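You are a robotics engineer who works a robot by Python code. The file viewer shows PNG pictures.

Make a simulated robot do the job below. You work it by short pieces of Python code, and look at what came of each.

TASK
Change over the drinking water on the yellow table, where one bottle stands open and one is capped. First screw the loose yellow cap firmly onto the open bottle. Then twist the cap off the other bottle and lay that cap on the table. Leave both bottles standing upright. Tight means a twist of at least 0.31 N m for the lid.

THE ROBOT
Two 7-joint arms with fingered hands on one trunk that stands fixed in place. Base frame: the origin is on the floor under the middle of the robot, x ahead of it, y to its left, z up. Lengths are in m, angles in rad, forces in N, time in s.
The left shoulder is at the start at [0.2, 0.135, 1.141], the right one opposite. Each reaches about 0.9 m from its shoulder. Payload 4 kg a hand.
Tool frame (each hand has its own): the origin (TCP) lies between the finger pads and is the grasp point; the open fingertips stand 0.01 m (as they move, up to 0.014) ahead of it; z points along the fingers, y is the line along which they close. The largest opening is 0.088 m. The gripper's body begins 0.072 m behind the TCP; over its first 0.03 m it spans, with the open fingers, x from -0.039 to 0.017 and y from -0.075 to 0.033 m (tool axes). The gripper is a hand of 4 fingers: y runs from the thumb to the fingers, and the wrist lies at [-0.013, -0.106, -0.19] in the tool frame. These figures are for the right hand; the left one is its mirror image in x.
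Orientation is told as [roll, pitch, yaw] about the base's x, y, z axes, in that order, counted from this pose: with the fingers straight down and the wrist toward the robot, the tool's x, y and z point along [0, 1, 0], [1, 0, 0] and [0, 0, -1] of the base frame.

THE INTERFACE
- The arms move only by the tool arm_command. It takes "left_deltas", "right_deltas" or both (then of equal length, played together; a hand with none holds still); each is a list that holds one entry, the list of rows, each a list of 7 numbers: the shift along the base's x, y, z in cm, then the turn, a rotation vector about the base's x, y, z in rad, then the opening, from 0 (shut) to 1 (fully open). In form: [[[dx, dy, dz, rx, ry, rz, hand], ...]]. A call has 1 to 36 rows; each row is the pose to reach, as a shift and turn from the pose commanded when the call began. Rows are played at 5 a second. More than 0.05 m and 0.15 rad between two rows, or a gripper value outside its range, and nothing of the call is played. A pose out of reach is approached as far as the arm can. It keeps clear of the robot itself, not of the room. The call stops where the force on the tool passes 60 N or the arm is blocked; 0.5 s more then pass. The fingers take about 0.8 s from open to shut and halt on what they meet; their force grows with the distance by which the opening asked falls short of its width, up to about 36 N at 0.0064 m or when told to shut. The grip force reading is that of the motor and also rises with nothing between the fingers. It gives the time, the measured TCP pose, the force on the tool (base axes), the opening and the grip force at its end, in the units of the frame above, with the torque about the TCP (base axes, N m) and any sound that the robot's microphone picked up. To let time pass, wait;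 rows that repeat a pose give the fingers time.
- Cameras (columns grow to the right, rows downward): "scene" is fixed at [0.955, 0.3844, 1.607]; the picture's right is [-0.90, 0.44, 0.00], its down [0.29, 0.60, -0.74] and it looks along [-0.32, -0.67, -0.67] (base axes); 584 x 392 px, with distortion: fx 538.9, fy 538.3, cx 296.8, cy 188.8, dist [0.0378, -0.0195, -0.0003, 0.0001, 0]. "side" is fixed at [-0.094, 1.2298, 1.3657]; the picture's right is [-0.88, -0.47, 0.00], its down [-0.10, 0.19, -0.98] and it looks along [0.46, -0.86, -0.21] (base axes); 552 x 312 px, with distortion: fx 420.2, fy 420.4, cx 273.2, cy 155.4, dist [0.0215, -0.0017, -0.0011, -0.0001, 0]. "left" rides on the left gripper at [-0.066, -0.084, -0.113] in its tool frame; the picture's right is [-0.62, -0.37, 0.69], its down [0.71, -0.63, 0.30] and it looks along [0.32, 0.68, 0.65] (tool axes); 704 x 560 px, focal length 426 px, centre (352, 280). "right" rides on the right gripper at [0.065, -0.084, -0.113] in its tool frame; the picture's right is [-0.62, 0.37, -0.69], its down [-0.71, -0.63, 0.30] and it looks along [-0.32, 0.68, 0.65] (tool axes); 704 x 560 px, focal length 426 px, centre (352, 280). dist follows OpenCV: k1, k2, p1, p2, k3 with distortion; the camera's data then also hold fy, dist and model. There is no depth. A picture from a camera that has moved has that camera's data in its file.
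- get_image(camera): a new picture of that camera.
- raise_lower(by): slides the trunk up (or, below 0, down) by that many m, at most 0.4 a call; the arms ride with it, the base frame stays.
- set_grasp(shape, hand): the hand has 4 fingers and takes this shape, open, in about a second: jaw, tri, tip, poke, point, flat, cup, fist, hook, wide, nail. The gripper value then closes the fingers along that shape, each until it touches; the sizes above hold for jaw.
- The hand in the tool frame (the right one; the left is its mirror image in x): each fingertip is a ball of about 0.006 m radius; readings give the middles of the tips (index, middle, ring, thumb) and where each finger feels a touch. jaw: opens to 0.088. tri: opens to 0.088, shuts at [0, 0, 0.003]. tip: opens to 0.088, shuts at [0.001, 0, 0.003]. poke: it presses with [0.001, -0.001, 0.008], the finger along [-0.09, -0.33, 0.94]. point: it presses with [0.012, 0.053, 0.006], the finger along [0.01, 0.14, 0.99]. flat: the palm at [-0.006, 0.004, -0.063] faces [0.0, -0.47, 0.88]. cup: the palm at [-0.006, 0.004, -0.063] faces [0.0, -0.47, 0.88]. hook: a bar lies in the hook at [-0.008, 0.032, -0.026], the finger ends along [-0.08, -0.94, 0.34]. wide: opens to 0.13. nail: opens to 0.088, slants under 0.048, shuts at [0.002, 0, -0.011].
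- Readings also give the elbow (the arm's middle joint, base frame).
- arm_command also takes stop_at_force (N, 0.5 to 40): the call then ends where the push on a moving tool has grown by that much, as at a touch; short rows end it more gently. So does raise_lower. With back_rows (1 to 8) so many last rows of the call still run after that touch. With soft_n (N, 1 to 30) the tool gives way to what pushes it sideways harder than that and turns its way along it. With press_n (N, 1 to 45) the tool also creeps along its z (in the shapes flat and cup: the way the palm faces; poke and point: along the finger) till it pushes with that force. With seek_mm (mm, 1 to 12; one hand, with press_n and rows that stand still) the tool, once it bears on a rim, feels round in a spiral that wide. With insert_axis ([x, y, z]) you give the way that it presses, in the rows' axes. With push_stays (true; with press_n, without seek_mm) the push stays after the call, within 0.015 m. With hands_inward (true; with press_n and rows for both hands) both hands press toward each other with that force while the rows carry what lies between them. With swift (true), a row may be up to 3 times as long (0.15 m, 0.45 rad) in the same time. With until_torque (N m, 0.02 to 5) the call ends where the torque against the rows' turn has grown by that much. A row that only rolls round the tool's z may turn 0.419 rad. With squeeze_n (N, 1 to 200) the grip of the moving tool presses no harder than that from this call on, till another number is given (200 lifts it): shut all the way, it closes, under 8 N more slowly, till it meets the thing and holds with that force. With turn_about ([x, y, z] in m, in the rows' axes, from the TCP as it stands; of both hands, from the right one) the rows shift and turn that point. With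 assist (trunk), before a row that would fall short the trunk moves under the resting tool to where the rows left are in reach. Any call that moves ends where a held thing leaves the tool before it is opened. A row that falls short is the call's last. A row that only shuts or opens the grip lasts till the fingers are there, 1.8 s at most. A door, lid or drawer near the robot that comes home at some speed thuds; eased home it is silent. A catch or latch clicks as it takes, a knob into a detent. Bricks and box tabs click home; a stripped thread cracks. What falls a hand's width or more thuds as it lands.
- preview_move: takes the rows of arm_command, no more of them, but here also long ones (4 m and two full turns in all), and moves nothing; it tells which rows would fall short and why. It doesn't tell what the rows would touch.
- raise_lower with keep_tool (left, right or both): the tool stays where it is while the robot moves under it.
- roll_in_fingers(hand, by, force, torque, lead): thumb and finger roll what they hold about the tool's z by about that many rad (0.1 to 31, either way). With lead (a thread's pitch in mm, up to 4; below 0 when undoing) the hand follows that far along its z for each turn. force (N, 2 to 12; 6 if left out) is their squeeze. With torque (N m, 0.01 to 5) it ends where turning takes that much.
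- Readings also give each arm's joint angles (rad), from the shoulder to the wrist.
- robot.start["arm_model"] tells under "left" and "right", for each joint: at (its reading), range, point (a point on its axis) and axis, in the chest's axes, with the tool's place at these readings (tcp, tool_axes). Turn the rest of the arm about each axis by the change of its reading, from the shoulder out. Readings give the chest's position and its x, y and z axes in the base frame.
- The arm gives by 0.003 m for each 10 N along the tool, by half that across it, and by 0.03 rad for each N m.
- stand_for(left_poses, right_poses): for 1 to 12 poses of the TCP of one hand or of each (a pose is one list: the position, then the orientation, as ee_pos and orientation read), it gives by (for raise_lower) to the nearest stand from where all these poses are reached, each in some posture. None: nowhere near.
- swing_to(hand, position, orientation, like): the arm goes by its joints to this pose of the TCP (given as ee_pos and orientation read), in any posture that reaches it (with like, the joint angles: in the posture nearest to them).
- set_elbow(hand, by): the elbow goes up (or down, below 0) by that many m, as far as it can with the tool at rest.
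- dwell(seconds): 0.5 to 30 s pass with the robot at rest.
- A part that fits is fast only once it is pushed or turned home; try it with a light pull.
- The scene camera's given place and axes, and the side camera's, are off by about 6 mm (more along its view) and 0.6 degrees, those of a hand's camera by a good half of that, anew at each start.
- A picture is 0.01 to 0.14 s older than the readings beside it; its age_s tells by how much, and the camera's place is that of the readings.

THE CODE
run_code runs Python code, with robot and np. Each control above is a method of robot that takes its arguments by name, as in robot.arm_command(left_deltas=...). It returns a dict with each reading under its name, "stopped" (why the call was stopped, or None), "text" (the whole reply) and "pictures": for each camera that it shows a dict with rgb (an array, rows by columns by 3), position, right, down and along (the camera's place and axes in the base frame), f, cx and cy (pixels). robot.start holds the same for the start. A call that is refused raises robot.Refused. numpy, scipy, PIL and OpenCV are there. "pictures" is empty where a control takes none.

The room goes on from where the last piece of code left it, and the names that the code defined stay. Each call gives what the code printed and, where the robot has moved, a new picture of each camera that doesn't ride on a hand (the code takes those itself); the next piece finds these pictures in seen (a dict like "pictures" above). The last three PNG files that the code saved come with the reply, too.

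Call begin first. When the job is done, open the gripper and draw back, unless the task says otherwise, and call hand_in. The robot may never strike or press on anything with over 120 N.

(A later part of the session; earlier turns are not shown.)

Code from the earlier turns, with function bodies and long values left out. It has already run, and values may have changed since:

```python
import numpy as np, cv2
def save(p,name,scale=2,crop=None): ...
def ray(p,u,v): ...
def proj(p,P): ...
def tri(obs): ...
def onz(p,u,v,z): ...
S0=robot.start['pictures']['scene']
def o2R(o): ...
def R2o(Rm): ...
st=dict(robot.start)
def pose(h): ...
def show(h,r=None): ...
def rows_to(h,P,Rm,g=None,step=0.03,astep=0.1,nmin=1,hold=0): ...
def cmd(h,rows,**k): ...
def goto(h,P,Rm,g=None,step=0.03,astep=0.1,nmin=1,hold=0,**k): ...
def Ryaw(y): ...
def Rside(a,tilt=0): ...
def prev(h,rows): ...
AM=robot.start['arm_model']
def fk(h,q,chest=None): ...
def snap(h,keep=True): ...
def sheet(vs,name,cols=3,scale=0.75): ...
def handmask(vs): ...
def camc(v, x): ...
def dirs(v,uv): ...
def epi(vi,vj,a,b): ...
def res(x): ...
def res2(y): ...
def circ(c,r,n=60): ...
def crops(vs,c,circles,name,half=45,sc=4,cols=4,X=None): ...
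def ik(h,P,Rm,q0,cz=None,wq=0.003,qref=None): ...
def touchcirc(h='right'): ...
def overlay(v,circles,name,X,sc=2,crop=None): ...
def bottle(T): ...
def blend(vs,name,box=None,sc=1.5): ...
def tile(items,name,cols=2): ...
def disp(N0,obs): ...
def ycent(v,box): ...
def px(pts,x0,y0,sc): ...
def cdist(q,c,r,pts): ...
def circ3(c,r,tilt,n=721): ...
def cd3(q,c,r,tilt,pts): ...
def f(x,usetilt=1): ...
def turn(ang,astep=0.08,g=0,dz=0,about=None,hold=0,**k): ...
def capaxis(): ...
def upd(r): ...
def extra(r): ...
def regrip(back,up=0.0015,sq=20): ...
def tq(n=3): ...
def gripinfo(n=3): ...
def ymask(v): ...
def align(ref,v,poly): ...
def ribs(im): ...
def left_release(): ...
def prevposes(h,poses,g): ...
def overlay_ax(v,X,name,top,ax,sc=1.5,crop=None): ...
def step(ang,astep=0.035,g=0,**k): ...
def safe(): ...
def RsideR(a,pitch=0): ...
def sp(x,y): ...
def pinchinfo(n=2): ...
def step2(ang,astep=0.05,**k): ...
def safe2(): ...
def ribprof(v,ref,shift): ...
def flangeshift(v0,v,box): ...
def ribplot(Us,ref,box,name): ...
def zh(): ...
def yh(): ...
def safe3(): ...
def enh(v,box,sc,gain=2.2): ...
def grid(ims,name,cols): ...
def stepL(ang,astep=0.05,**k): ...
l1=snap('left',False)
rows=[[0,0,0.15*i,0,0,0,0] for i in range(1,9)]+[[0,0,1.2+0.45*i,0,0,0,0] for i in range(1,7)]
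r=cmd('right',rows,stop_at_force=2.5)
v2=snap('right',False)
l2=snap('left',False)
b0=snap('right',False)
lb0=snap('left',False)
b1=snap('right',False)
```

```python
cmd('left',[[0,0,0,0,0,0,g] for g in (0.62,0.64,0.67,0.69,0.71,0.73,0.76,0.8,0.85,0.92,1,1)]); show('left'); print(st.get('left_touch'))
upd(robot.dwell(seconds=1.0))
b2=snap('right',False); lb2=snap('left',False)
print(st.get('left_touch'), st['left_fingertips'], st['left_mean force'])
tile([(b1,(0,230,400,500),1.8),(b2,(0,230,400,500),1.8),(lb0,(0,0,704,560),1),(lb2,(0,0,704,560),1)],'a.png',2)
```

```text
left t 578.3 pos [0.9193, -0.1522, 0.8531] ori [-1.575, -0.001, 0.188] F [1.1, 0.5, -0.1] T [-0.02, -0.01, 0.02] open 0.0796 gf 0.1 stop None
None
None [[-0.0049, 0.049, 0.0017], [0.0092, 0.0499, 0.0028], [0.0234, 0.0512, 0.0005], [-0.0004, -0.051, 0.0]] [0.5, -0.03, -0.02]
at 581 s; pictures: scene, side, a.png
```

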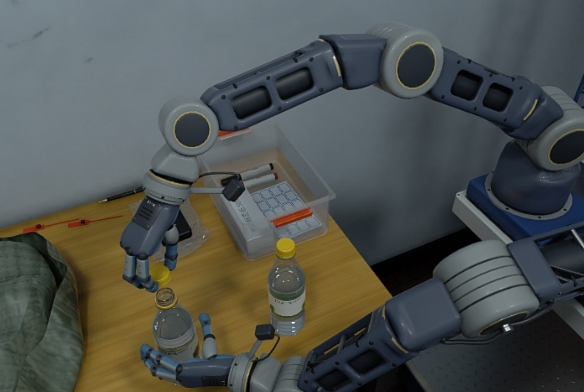

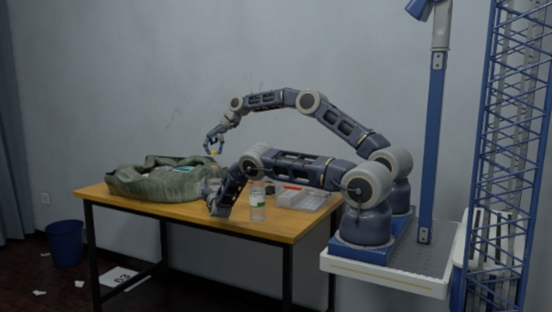

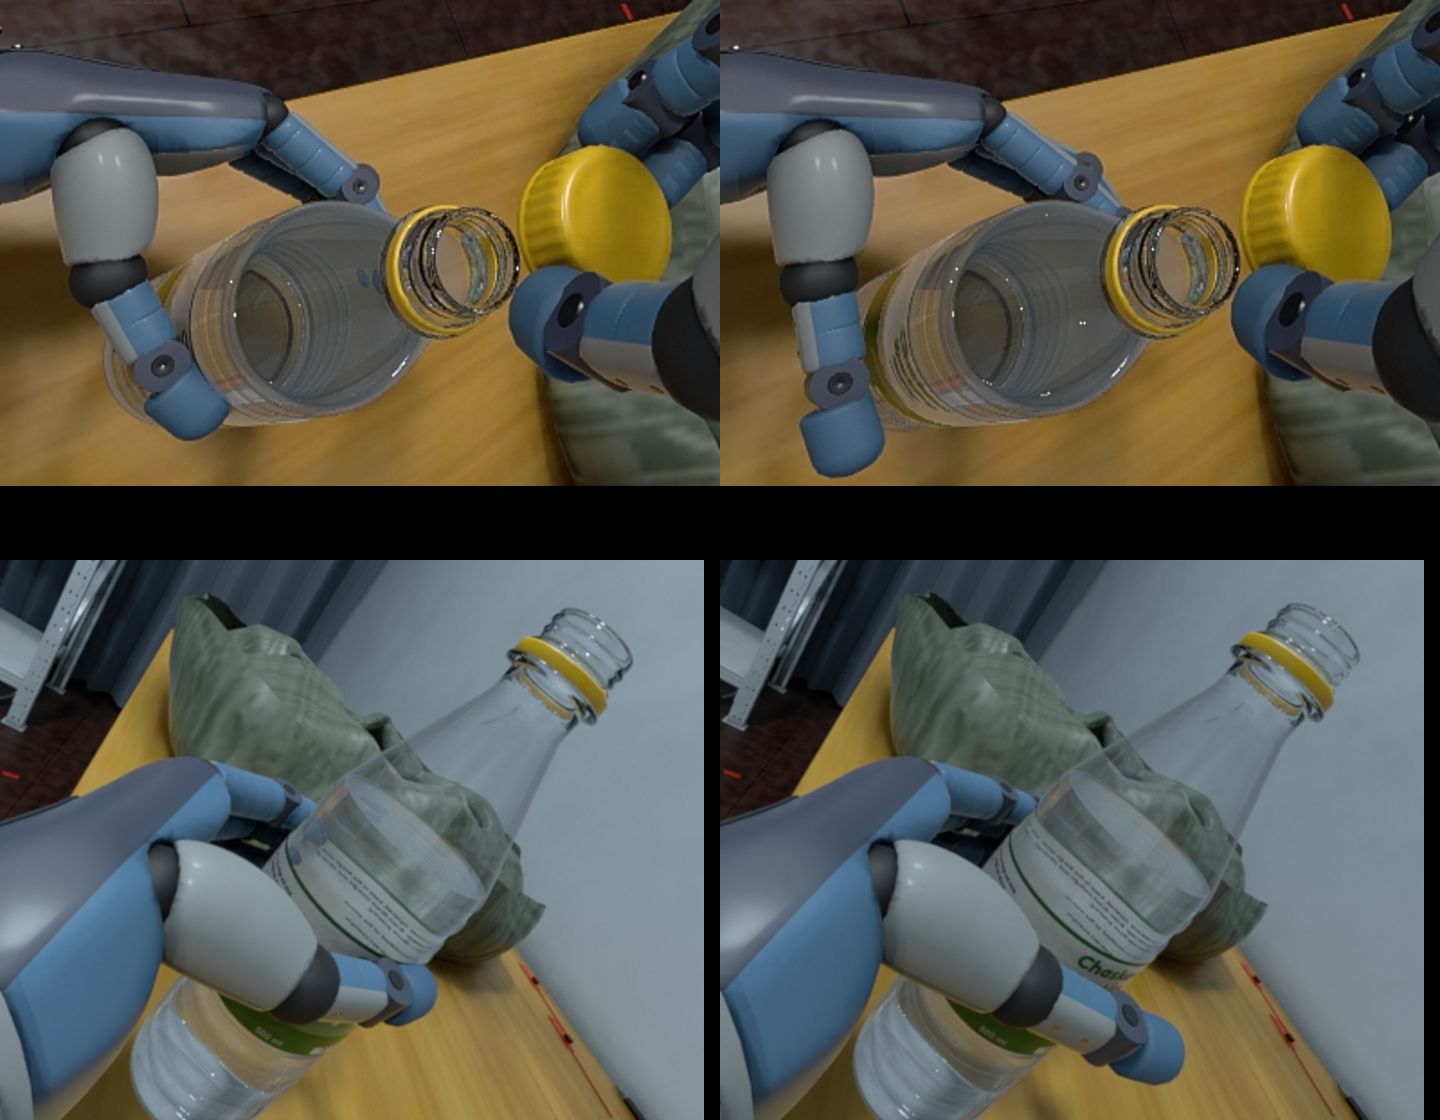

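```python
P,Rm=pose('left'); print(Rm[:,2])
d=-Rm[:,2].copy(); d[2]=0
rows=[list(d*s*100)+[0,0,0,1] for s in (0.004,0.01,0.018,0.027,0.037,0.05,0.065,0.08,0.10,0.12,0.14,0.16)]
print(robot.preview_move(left_deltas=[rows])['text'][:300])
r=cmd('left',rows,stop_at_force=3); show('left'); print(extra(r), st['left_elbow'])
b3=snap('right',False); lb3=snap('left',False)
tile([(b3,(0,0,704,560),1),(lb3,(0,0,704,560),1)],'a.png',2)
```

```text
[ 0.1869 -0.9824  0.0042]
every row is in reach
left fingertips at the last pose, as now bent (base frame): [[0.937, 0.012, 0.858], [0.939, 0.011, 0.844], [0.939, 0.014, 0.83], [0.839, -0.006, 0.853]]
left t 590.4 pos [0.8887, 0.0046, 0.8533] ori [-1.571, -0.001, 0.188] F [-0.9, -0.6, -0.6] T [0.03, 0.03, 0.01] open 0.0796 gf 0.2 stop None
["left joints allow a turn about the tool's z of: [1.047, -0.698]"] [0.5545, 0.1967, 1.096]
at 592 s; pictures: scene, side, a.png
```

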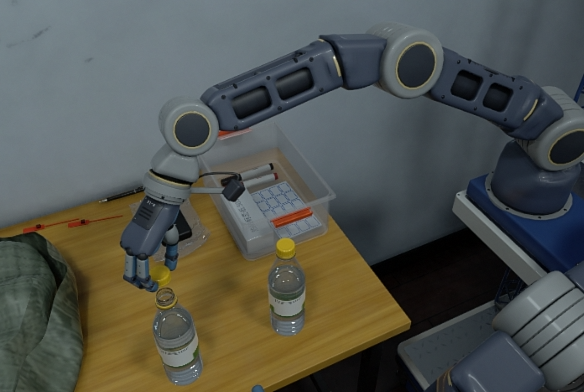

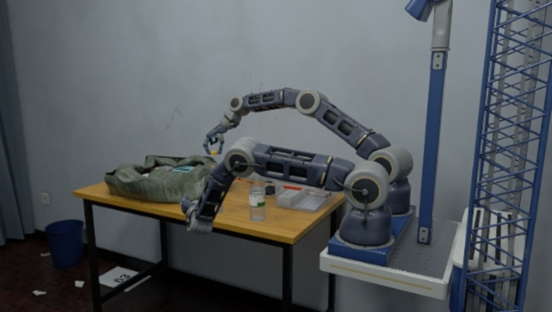

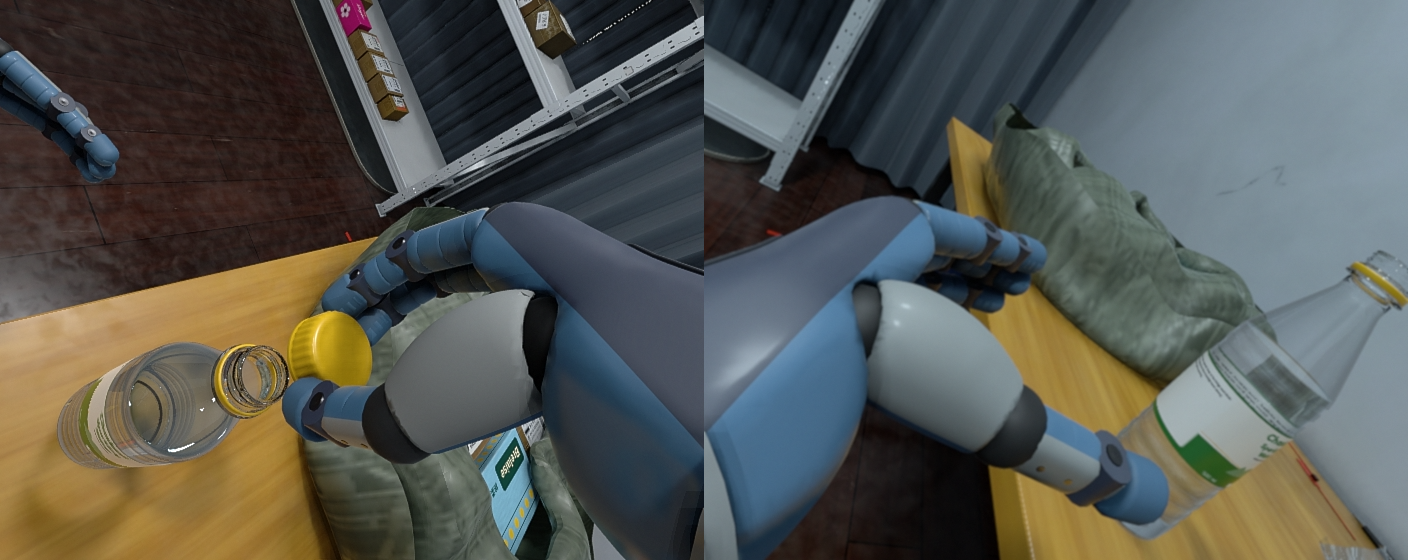

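```python
P,Rm=pose('left')
rows=rows_to('left',P+np.array([-0.08,0.16,0.06]),Rm,1,0.03,0.1,1,0)
print(robot.preview_move(left_deltas=[rows])['text'][:200])
r=cmd('left',rows); show('left'); print(st['left_elbow'], st['chest position'])
for yaw in (0.7,1.0):
    print(yaw); prevposes('right',[(np.array([0.90,-0.16,1.04]),Ryaw(0.5)),(np.array([0.61,-0.13,1.04]),Ryaw(yaw)),(np.array([0.61,-0.13,0.9]),Ryaw(yaw)),(np.array([0.61,-0.13,0.758]),Ryaw(yaw))],0)
```

```text
every row is in reach
left fingertips at the last pose, as now bent (base frame): [[0.857, 0.172, 0.918], [0.859, 0.171, 0.904], [0.859, 0.174, 0.89], [0.759, 0.154, 0.913]]
left t 596.1 pos [0.8109, 0.164, 0.9132] ori [-1.571, -0.001, 0.188] F [-0.5, -0.5, 0.0] T [0.0, -0.04, -0.01] open 0.0796 gf 0.0 stop None
[0.5025, 0.2823, 1.1738] [0.2025, 0.0002, 1.0394]
0.7
1.0
at 597 s; pictures: scene, side
```

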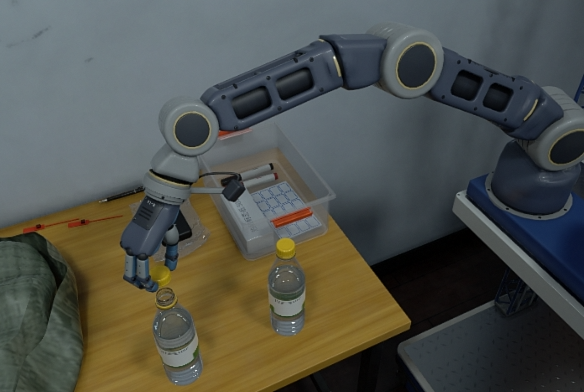

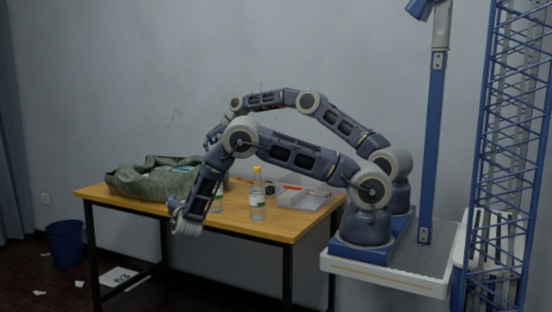

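```python
for yaw in (0.7,1.0):
    print(yaw, prevposes('right',[(np.array([0.89,-0.17,1.04]),Ryaw(0.5)),(np.array([0.75,-0.19,1.04]),Ryaw(0.6)),(np.array([0.605,-0.13,1.04]),Ryaw(yaw)),(np.array([0.605,-0.13,0.9]),Ryaw(yaw)),(np.array([0.605,-0.13,0.758]),Ryaw(yaw))],0))
print(st['right_joint angles'], st['right_elbow'], AM['right']['range'])
```

```text
0.7 every row is in reach
right fingertips at the last pose, as now bent (base frame): [[0.615, -0.113, 0.755], [0.625, -0.123, 0.755], [0.616, -0.15, 0.813], [0.592, -0.142, 0.756]]
1.0 every row is in reach
right fingertips at the last pose, as now bent (base frame): [[0.609, -0.111, 0.755], [0.622, -0.118, 0.755], [0.621, -0.146, 0.813], [0.596, -0.145, 0.756]]
[0.246, 0.949, 0.323, 0.834, 0.138, 0.84, -0.693] [0.5066, -0.2015, 1.2221] [[-2.16421, 2.16421], [-1.46608, 2.05949], [-2.56563, 2.56563], [0.03491, 2.56563], [-2.86234, 2.86234], [-2.00713, 2.00713], [-3.00197, 3.00197]]
at 600 s; pictures: scene, side
```

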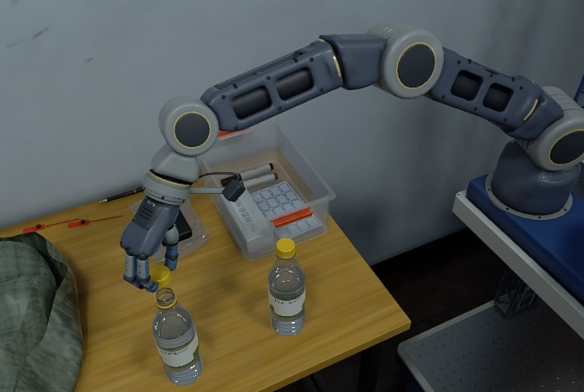

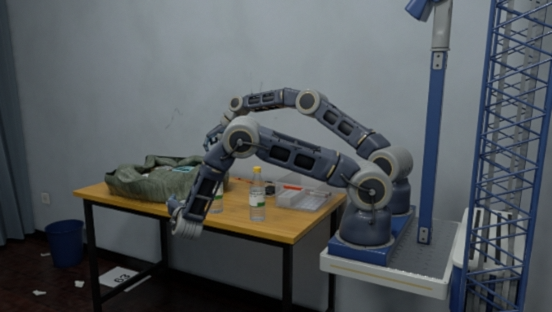

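```python
for P,yw in (((0.89,-0.17,1.04),0.5),((0.75,-0.19,1.04),0.7),((0.605,-0.135,1.04),1.0)):
    r=goto('right',np.array(P),Ryaw(yw),g=0,step=0.018,astep=0.06); print(extra(r),st['right_elbow'],st['right_touch'],st['chest position'])
    if st['stopped']: break
v=snap('right',False); save(v,'a.png',1)
print(fk('right',st['right_joint angles'])[2].round(3))
```

```text
right t 603.0 pos [0.8895, -0.1721, 1.0414] ori [0.006, 0.0, 0.501] F [0.0, 1.0, 0.0] T [-0.03, 0.02, -0.01] open 0.0259 gf 12.2 stop None
["right joints allow a turn about the tool's z of: [1.745, -0.349]"] [0.481, -0.2138, 1.2562] [[0.0054, 0.0162, 0.0027], [-0.0048, 0.0183, 0.0031], None, [-0.0001, -0.0127, 0.0017]] [0.2025, 0.0002, 1.0394]
right t 605.4 pos [0.7498, -0.1887, 1.0403] ori [-0.003, -0.003, 0.696] F [0.3, -0.9, 0.5] T [0.01, -0.01, 0.0] open 0.025 gf 11.3 stop None
["right joints allow a turn about the tool's z of: [3.316, -1.571]"] [0.373, -0.2517, 1.3387] [[0.0054, 0.0158, 0.0028], [-0.0055, 0.017, 0.003], None, [0.0001, -0.0126, 0.0021]] [0.2023, 0.0002, 1.0394]
right t 608.1 pos [0.6055, -0.1351, 1.039] ori [0.004, 0.006, 1.001] F [-0.2, 0.7, 0.2] T [0.01, 0.01, 0.01] open 0.025 gf 12.0 stop None
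["right joints allow a turn about the tool's z of: [0.873, -2.793]"] [0.2756, -0.2103, 1.3884] [[0.0061, 0.0162, 0.0035], [-0.0058, 0.0165, 0.0027], None, [0.0, -0.0126, 0.0016]] [0.2021, 0.0002, 1.0395]
[[ 0.201 -0.135  0.89 ]
 [ 0.201 -0.135  1.04 ]
 [ 0.213 -0.155  1.145]
 [ 0.279 -0.209  1.386]
 [ 0.382 -0.221  1.356]
 [ 0.559 -0.23   1.23 ]
 [ 0.582 -0.194  1.174]]
at 609 s; pictures: scene, side, a.png
```

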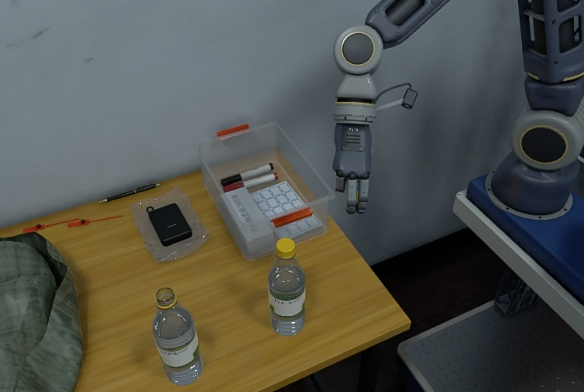

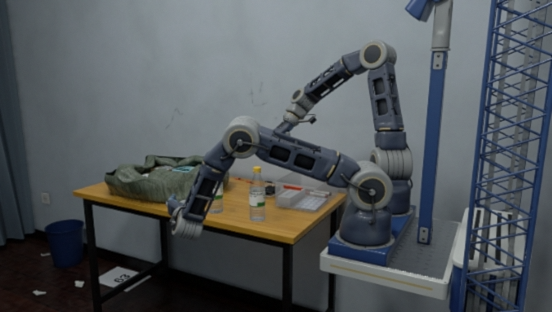

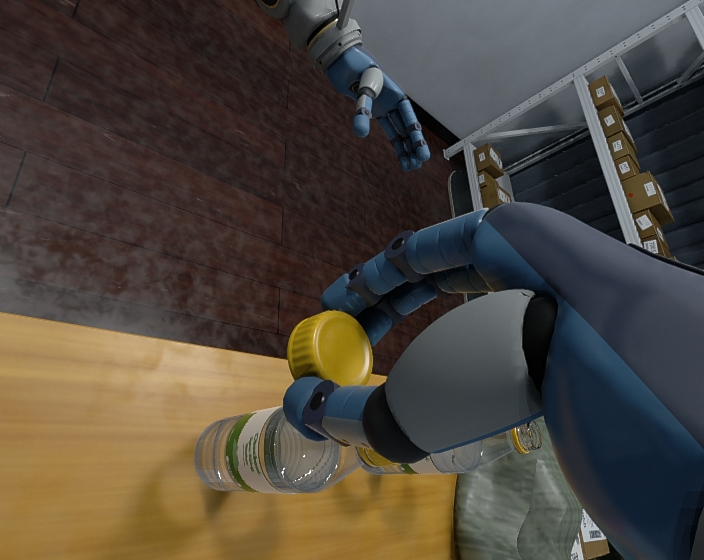

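```python
r=goto('right',np.array([0.605,-0.132,0.90]),Ryaw(1.0),g=0,step=0.018); print(extra(r),st['right_elbow'])
if not st['stopped']:
    r=goto('right',np.array([0.605,-0.13,0.785]),Ryaw(1.0),g=0,step=0.012,stop_at_force=5); print(extra(r),st['right_elbow'])
gripinfo(1)
v=snap('right',False); vl=snap('left',False); tile([(v,(0,0,704,560),1),(vl,(0,0,704,560),1)],'a.png',2)
```

```text
right t 613.1 pos [0.6056, -0.131, 0.9001] ori [0.0, -0.004, 1.0] F [-0.3, -0.2, 0.4] T [0.02, -0.03, -0.02] open 0.025 gf 12.4 stop None
["right joints allow a turn about the tool's z of: [6.283, -3.142]"] [0.353, -0.2982, 1.3282]
right t 618.5 pos [0.604, -0.1308, 0.7846] ori [0.0, -0.004, 1.0] F [0.5, -1.0, -1.0] T [-0.03, 0.02, 0.01] open 0.025 gf 12.0 stop None
["right joints allow a turn about the tool's z of: [6.109, -3.142]"] [0.4104, -0.3627, 1.2282]
tips [[0.0074, 0.0203, 0.0047], [-0.0072, 0.0202, 0.0031], [0.001, -0.017, 0.0015]] ctr [0.0002 0.0023] touch [[0.0063, 0.0163, 0.0029], [-0.0042, 0.0174, 0.0036], [-0.0003, -0.0133, 0.0015]] ctr [-0.0005  0.0023] F [0.15 0.04 0.01] Tz [-0.01 -0.01] z 0.7847 open 0.025
at 621 s; pictures: scene, side, a.png
```

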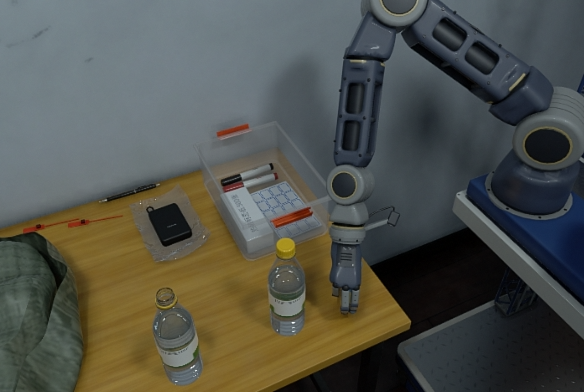

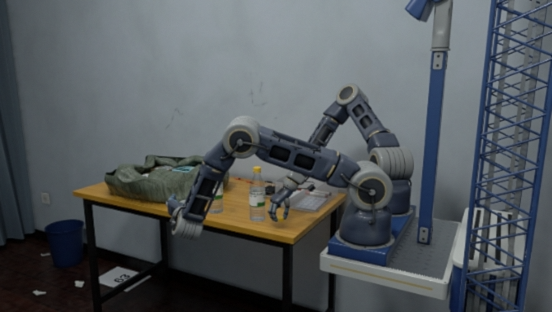

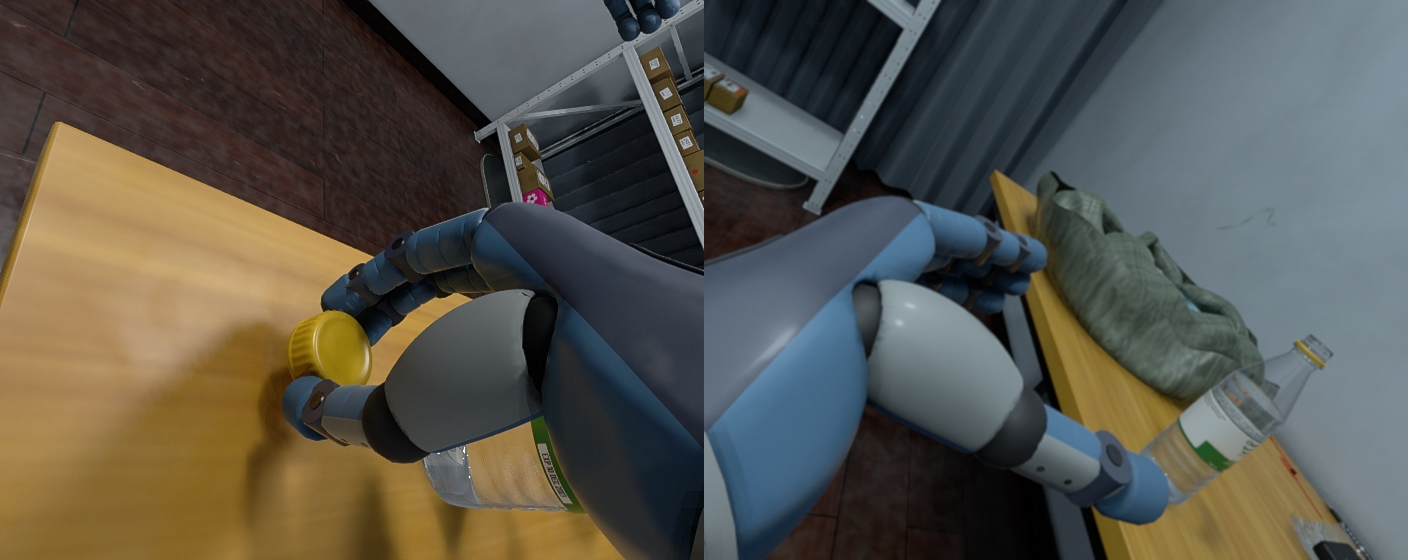

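```python
zs=[0.5,1.0,1.4,1.7,1.9]+[2.0+0.07*i for i in range(0,14)]
r=cmd('right',[[0,0,-z,0,0,0,0] for z in zs],stop_at_force=2.5); show('right'); print(extra(r))
gripinfo(2)
v=snap('right',False); save(v,'a.png',3,(200,230,450,470))
```

```text
right t 626.5 pos [0.6025, -0.1309, 0.7606] ori [0.0, -0.002, 1.0] F [-0.9, -0.1, 2.2] T [-0.04, 0.04, 0.03] open 0.0271 gf 12.0 stop stopped in row 16 (right hand): the force on the tool changed by as much as was asked; the commanded pose now lies on the row's line, as far along as the tool got
["right joints allow a turn about the tool's z of: [6.283, -3.142]", "stopped in row 16 (right hand): the force on the tool changed by as much as was asked; the commanded pose now lies on the row's line, as far along as the tool got"]
tips [[0.0068, 0.0186, 0.0032], [-0.006, 0.0197, 0.0019], [-0.0005, -0.0175, 0.0023]] ctr [-0.0011  0.0014] touch [[0.0052, 0.016, 0.0034], [-0.0048, 0.0165, 0.0021], [0.0008, -0.0149, 0.003]] ctr [-0.0006  0.0011] F [-0.15  -0.415  1.935] Tz [ 0.015 -0.015] z 0.7606 open 0.0271
at 629 s; pictures: scene, side, a.png
```

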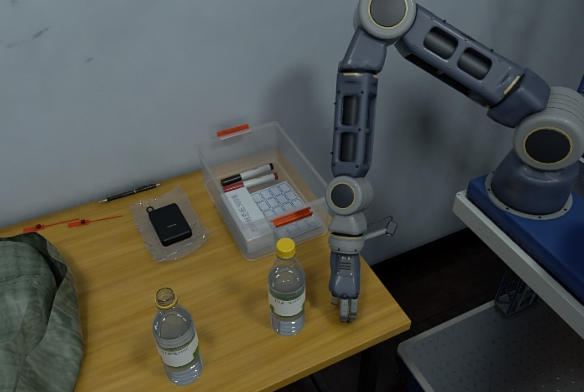

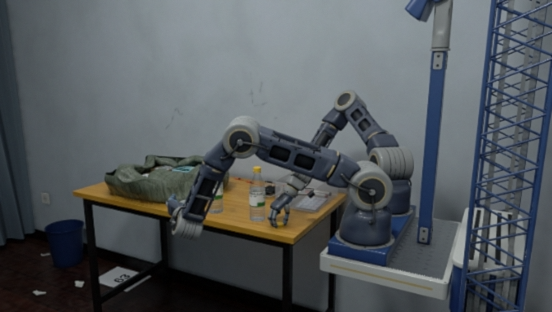

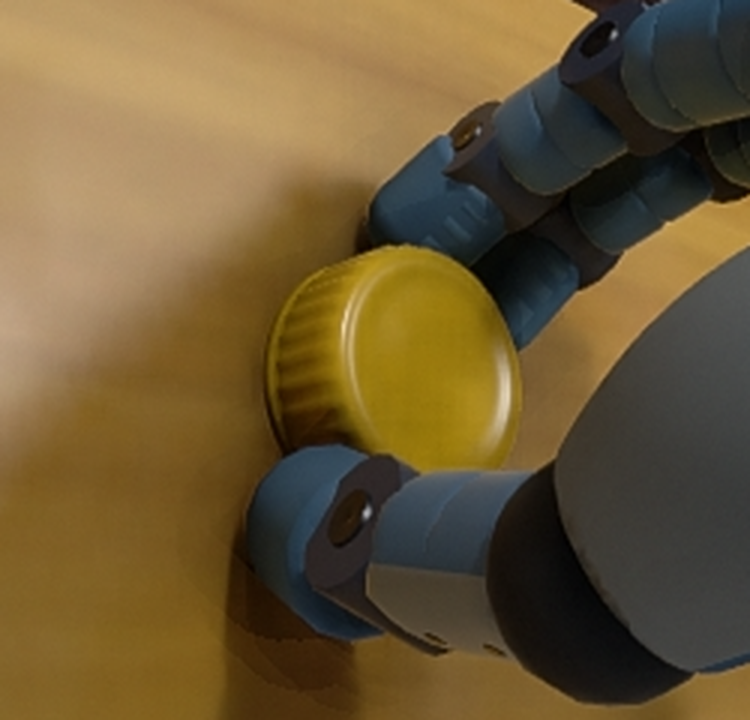

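```python
cmd('right',[[0,0,0,0,0,0,0]]*3,squeeze_n=4); show('right')
cmd('right',[[0,0,z,0,0,0,g] for z,g in ((0.0,0.3),(0.02,0.34),(0.04,0.38),(0.1,0.43),(0.2,0.5),(0.3,0.56),(0.3,0.56))]); show('right'); print(st.get('right_touch'))
va=snap('right',False)
r=cmd('right',[[0,0,z,0,0,0,0.56] for z in (0.4,1,1.8,2.8,4,5.5,7)],stop_at_force=4); show('right')
vb=snap('right',False)
tile([(va,(100,200,500,560),1.6),(vb,(0,200,400,560),1.6)],'a.png',2)
```

```text
right t 632.2 pos [0.6025, -0.1308, 0.7606] ori [0.0, -0.004, 1.0] F [0.6, 0.6, 0.7] T [0.01, -0.03, -0.01] open 0.0282 gf 4.1 stop None
right t 634.5 pos [0.6052, -0.1313, 0.7635] ori [0.0, -0.004, 1.0] F [-0.2, 0.0, 0.6] T [0.04, -0.02, 0.02] open 0.0468 gf 0.0 stop None
None
right t 638.8 pos [0.6045, -0.1328, 0.834] ori [0.0, -0.004, 1.0] F [0.3, 0.0, 0.4] T [0.0, -0.02, 0.02] open 0.0469 gf 0.1 stop None
at 640 s; pictures: scene, side, a.png
```

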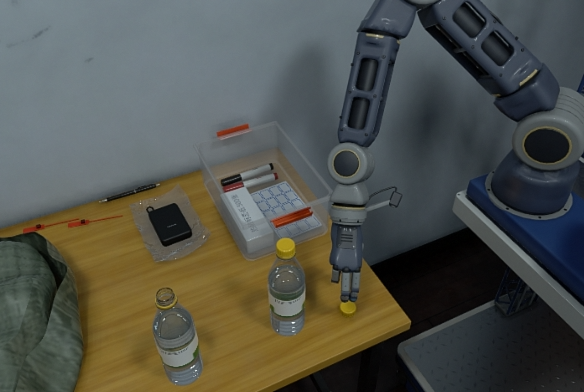

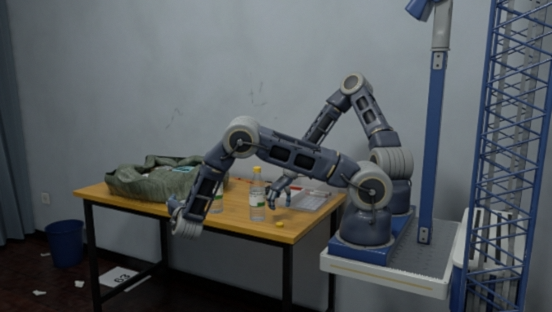

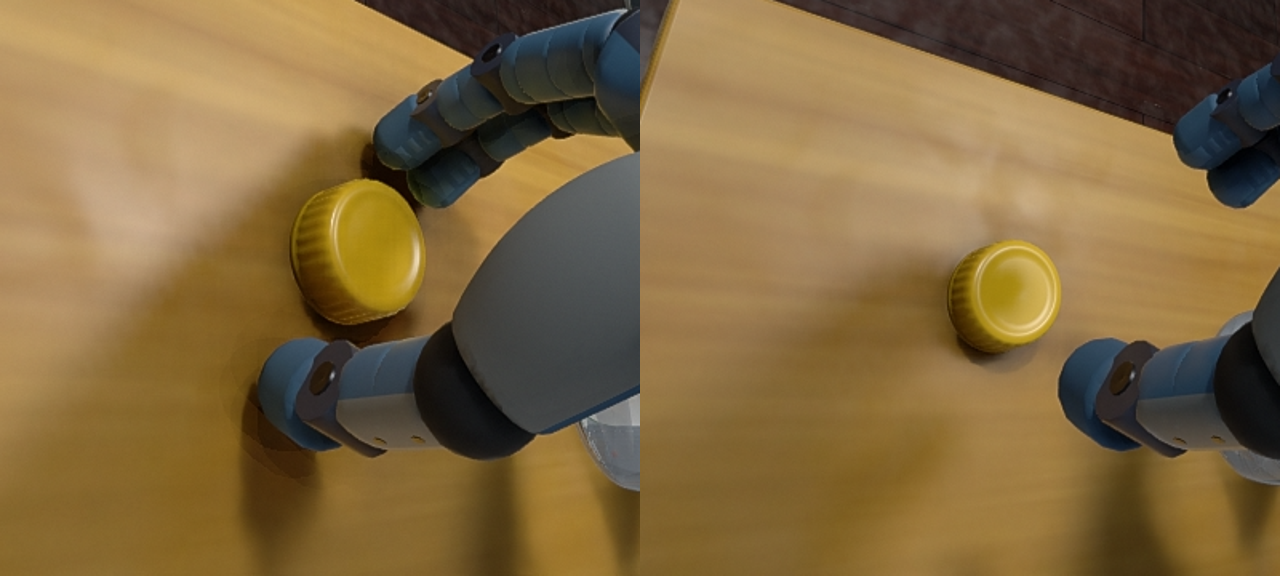

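```python
print(prevposes('right',[(np.array([0.595,-0.135,0.95]),Ryaw(1.0)),(np.array([0.56,-0.16,1.03]),Ryaw(1.0))],0.56)[:200])
r=goto('right',np.array([0.595,-0.135,0.95]),Ryaw(1.0),g=0.56,step=0.02)
if not st['stopped']:
    r=goto('right',np.array([0.56,-0.16,1.03]),Ryaw(1.0),g=1,step=0.02,hold=1); print(extra(r))
upd(robot.dwell(seconds=2))
s1=robot.get_image(camera='scene')['pictures']['scene']; s2=robot.get_image(camera='side')['pictures']['side']
vr=snap('right',False)
tile([(S0,(0,100,440,392),1.8),(s1,(0,100,440,392),1.8)],'a.png',2)
tile([(S0,(140,270,220,392),5),(s1,(140,270,220,392),5),(S0,(250,225,330,347),5),(s1,(250,225,330,347),5)],'b.png',4)
save(vr,'c.png',1.3)
```

```text
every row is in reach
right fingertips at the last pose, as now bent (base frame): [[0.57, -0.129, 1.025], [0.582, -0.137, 1.025], [0.574, -0.174, 1.075], [0.543, -0.184, 1.026]]
right t 643.8 pos [0.5952, -0.1329, 0.9496] ori [-0.001, 0.005, 1.001] F [-0.3, -0.9, 0.2] T [-0.01, 0.02, 0.01] open 0.0469 gf 0.1 stop None
right t 645.7 pos [0.5602, -0.1582, 1.029] ori [-0.001, 0.005, 1.001] F [-0.8, 0.6, -0.3] T [0.01, 0.0, 0.02] open 0.0819 gf 0.1 stop None
["right joints allow a turn about the tool's z of: [1.92, -2.967]"]
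at 650 s; pictures: scene, side, a.png, b.png, c.png
```

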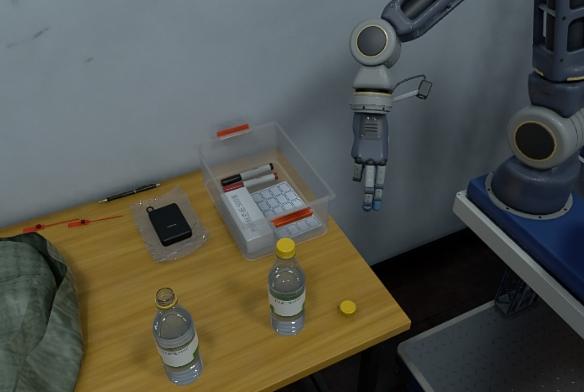

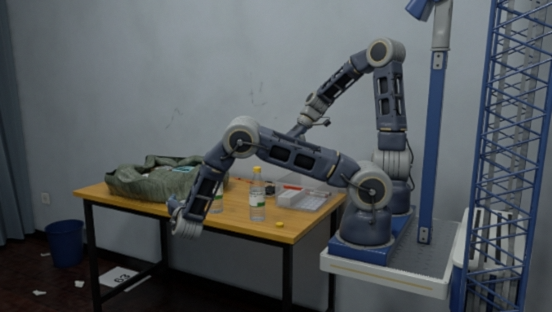

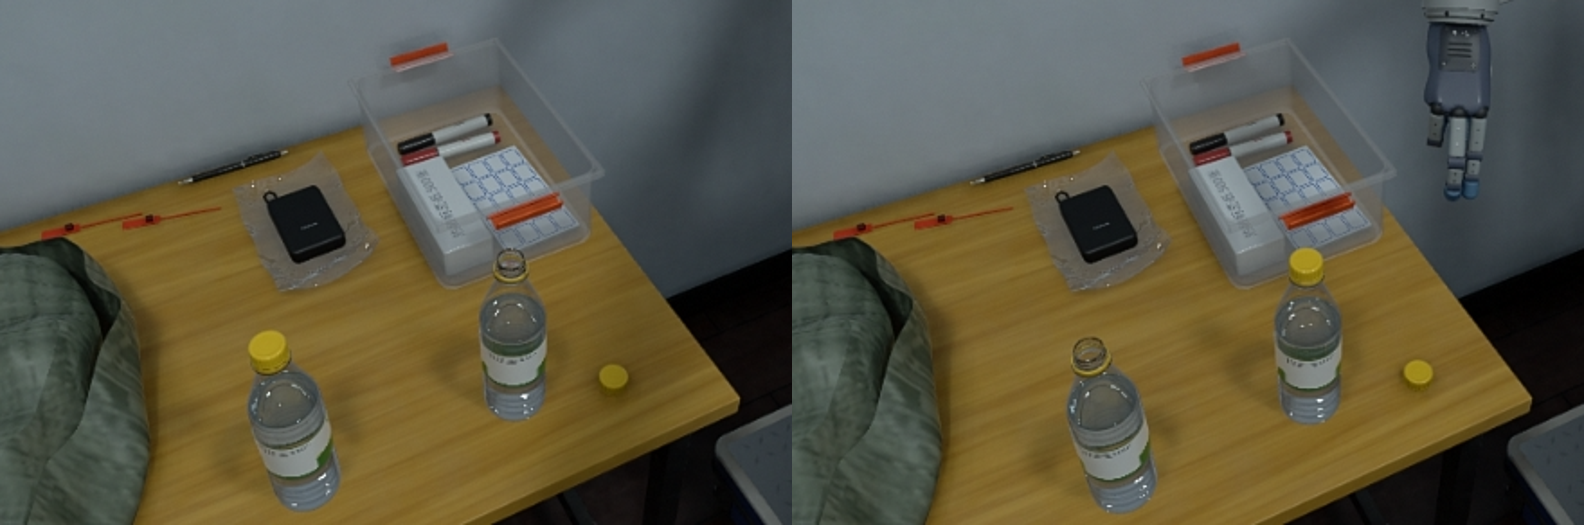

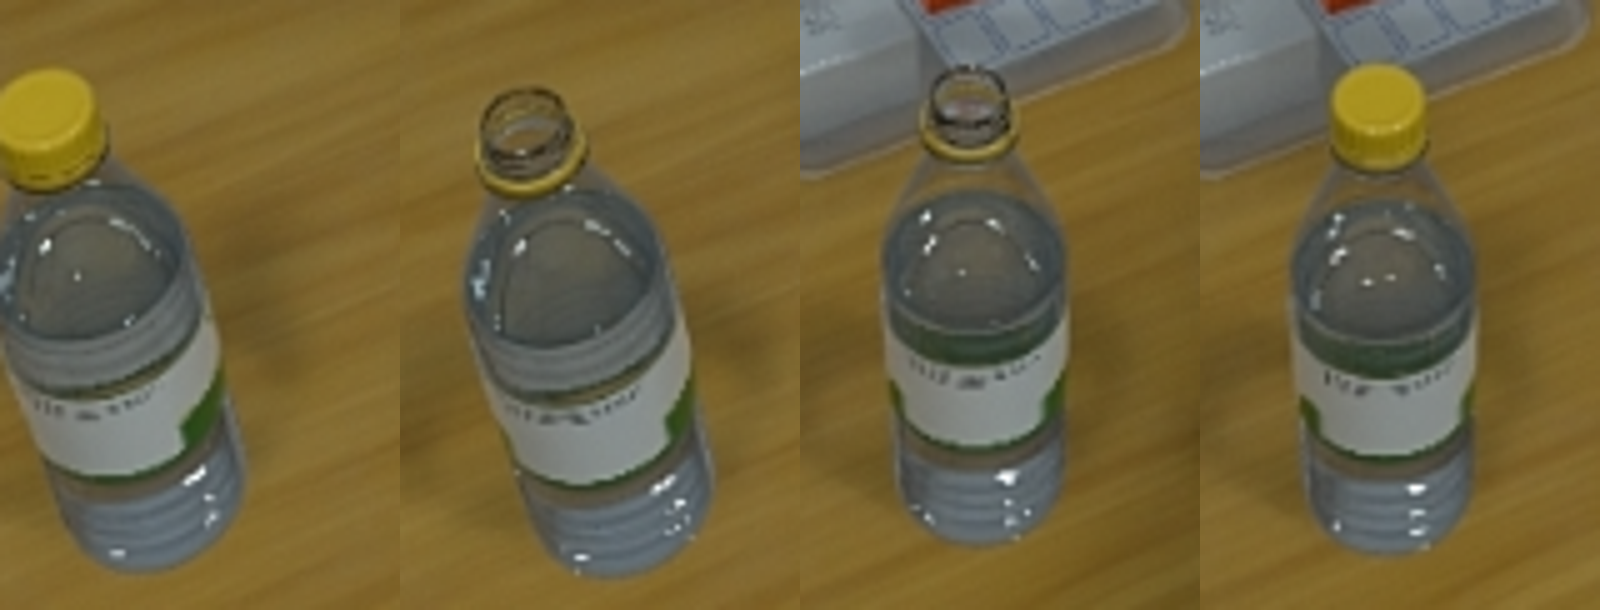

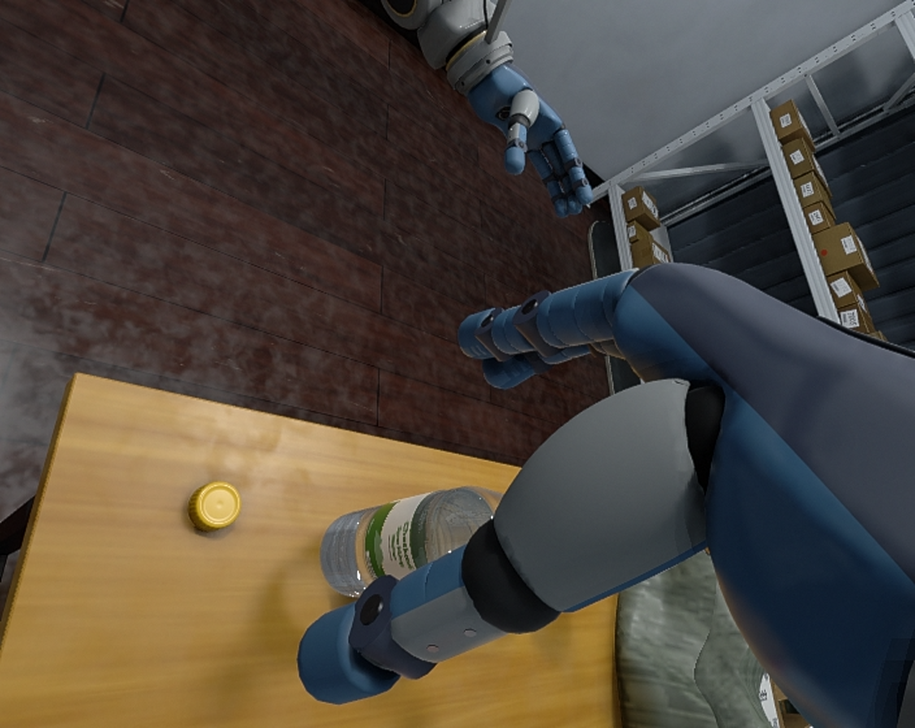

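Request:
hand_in()

```text
Handed in.
```

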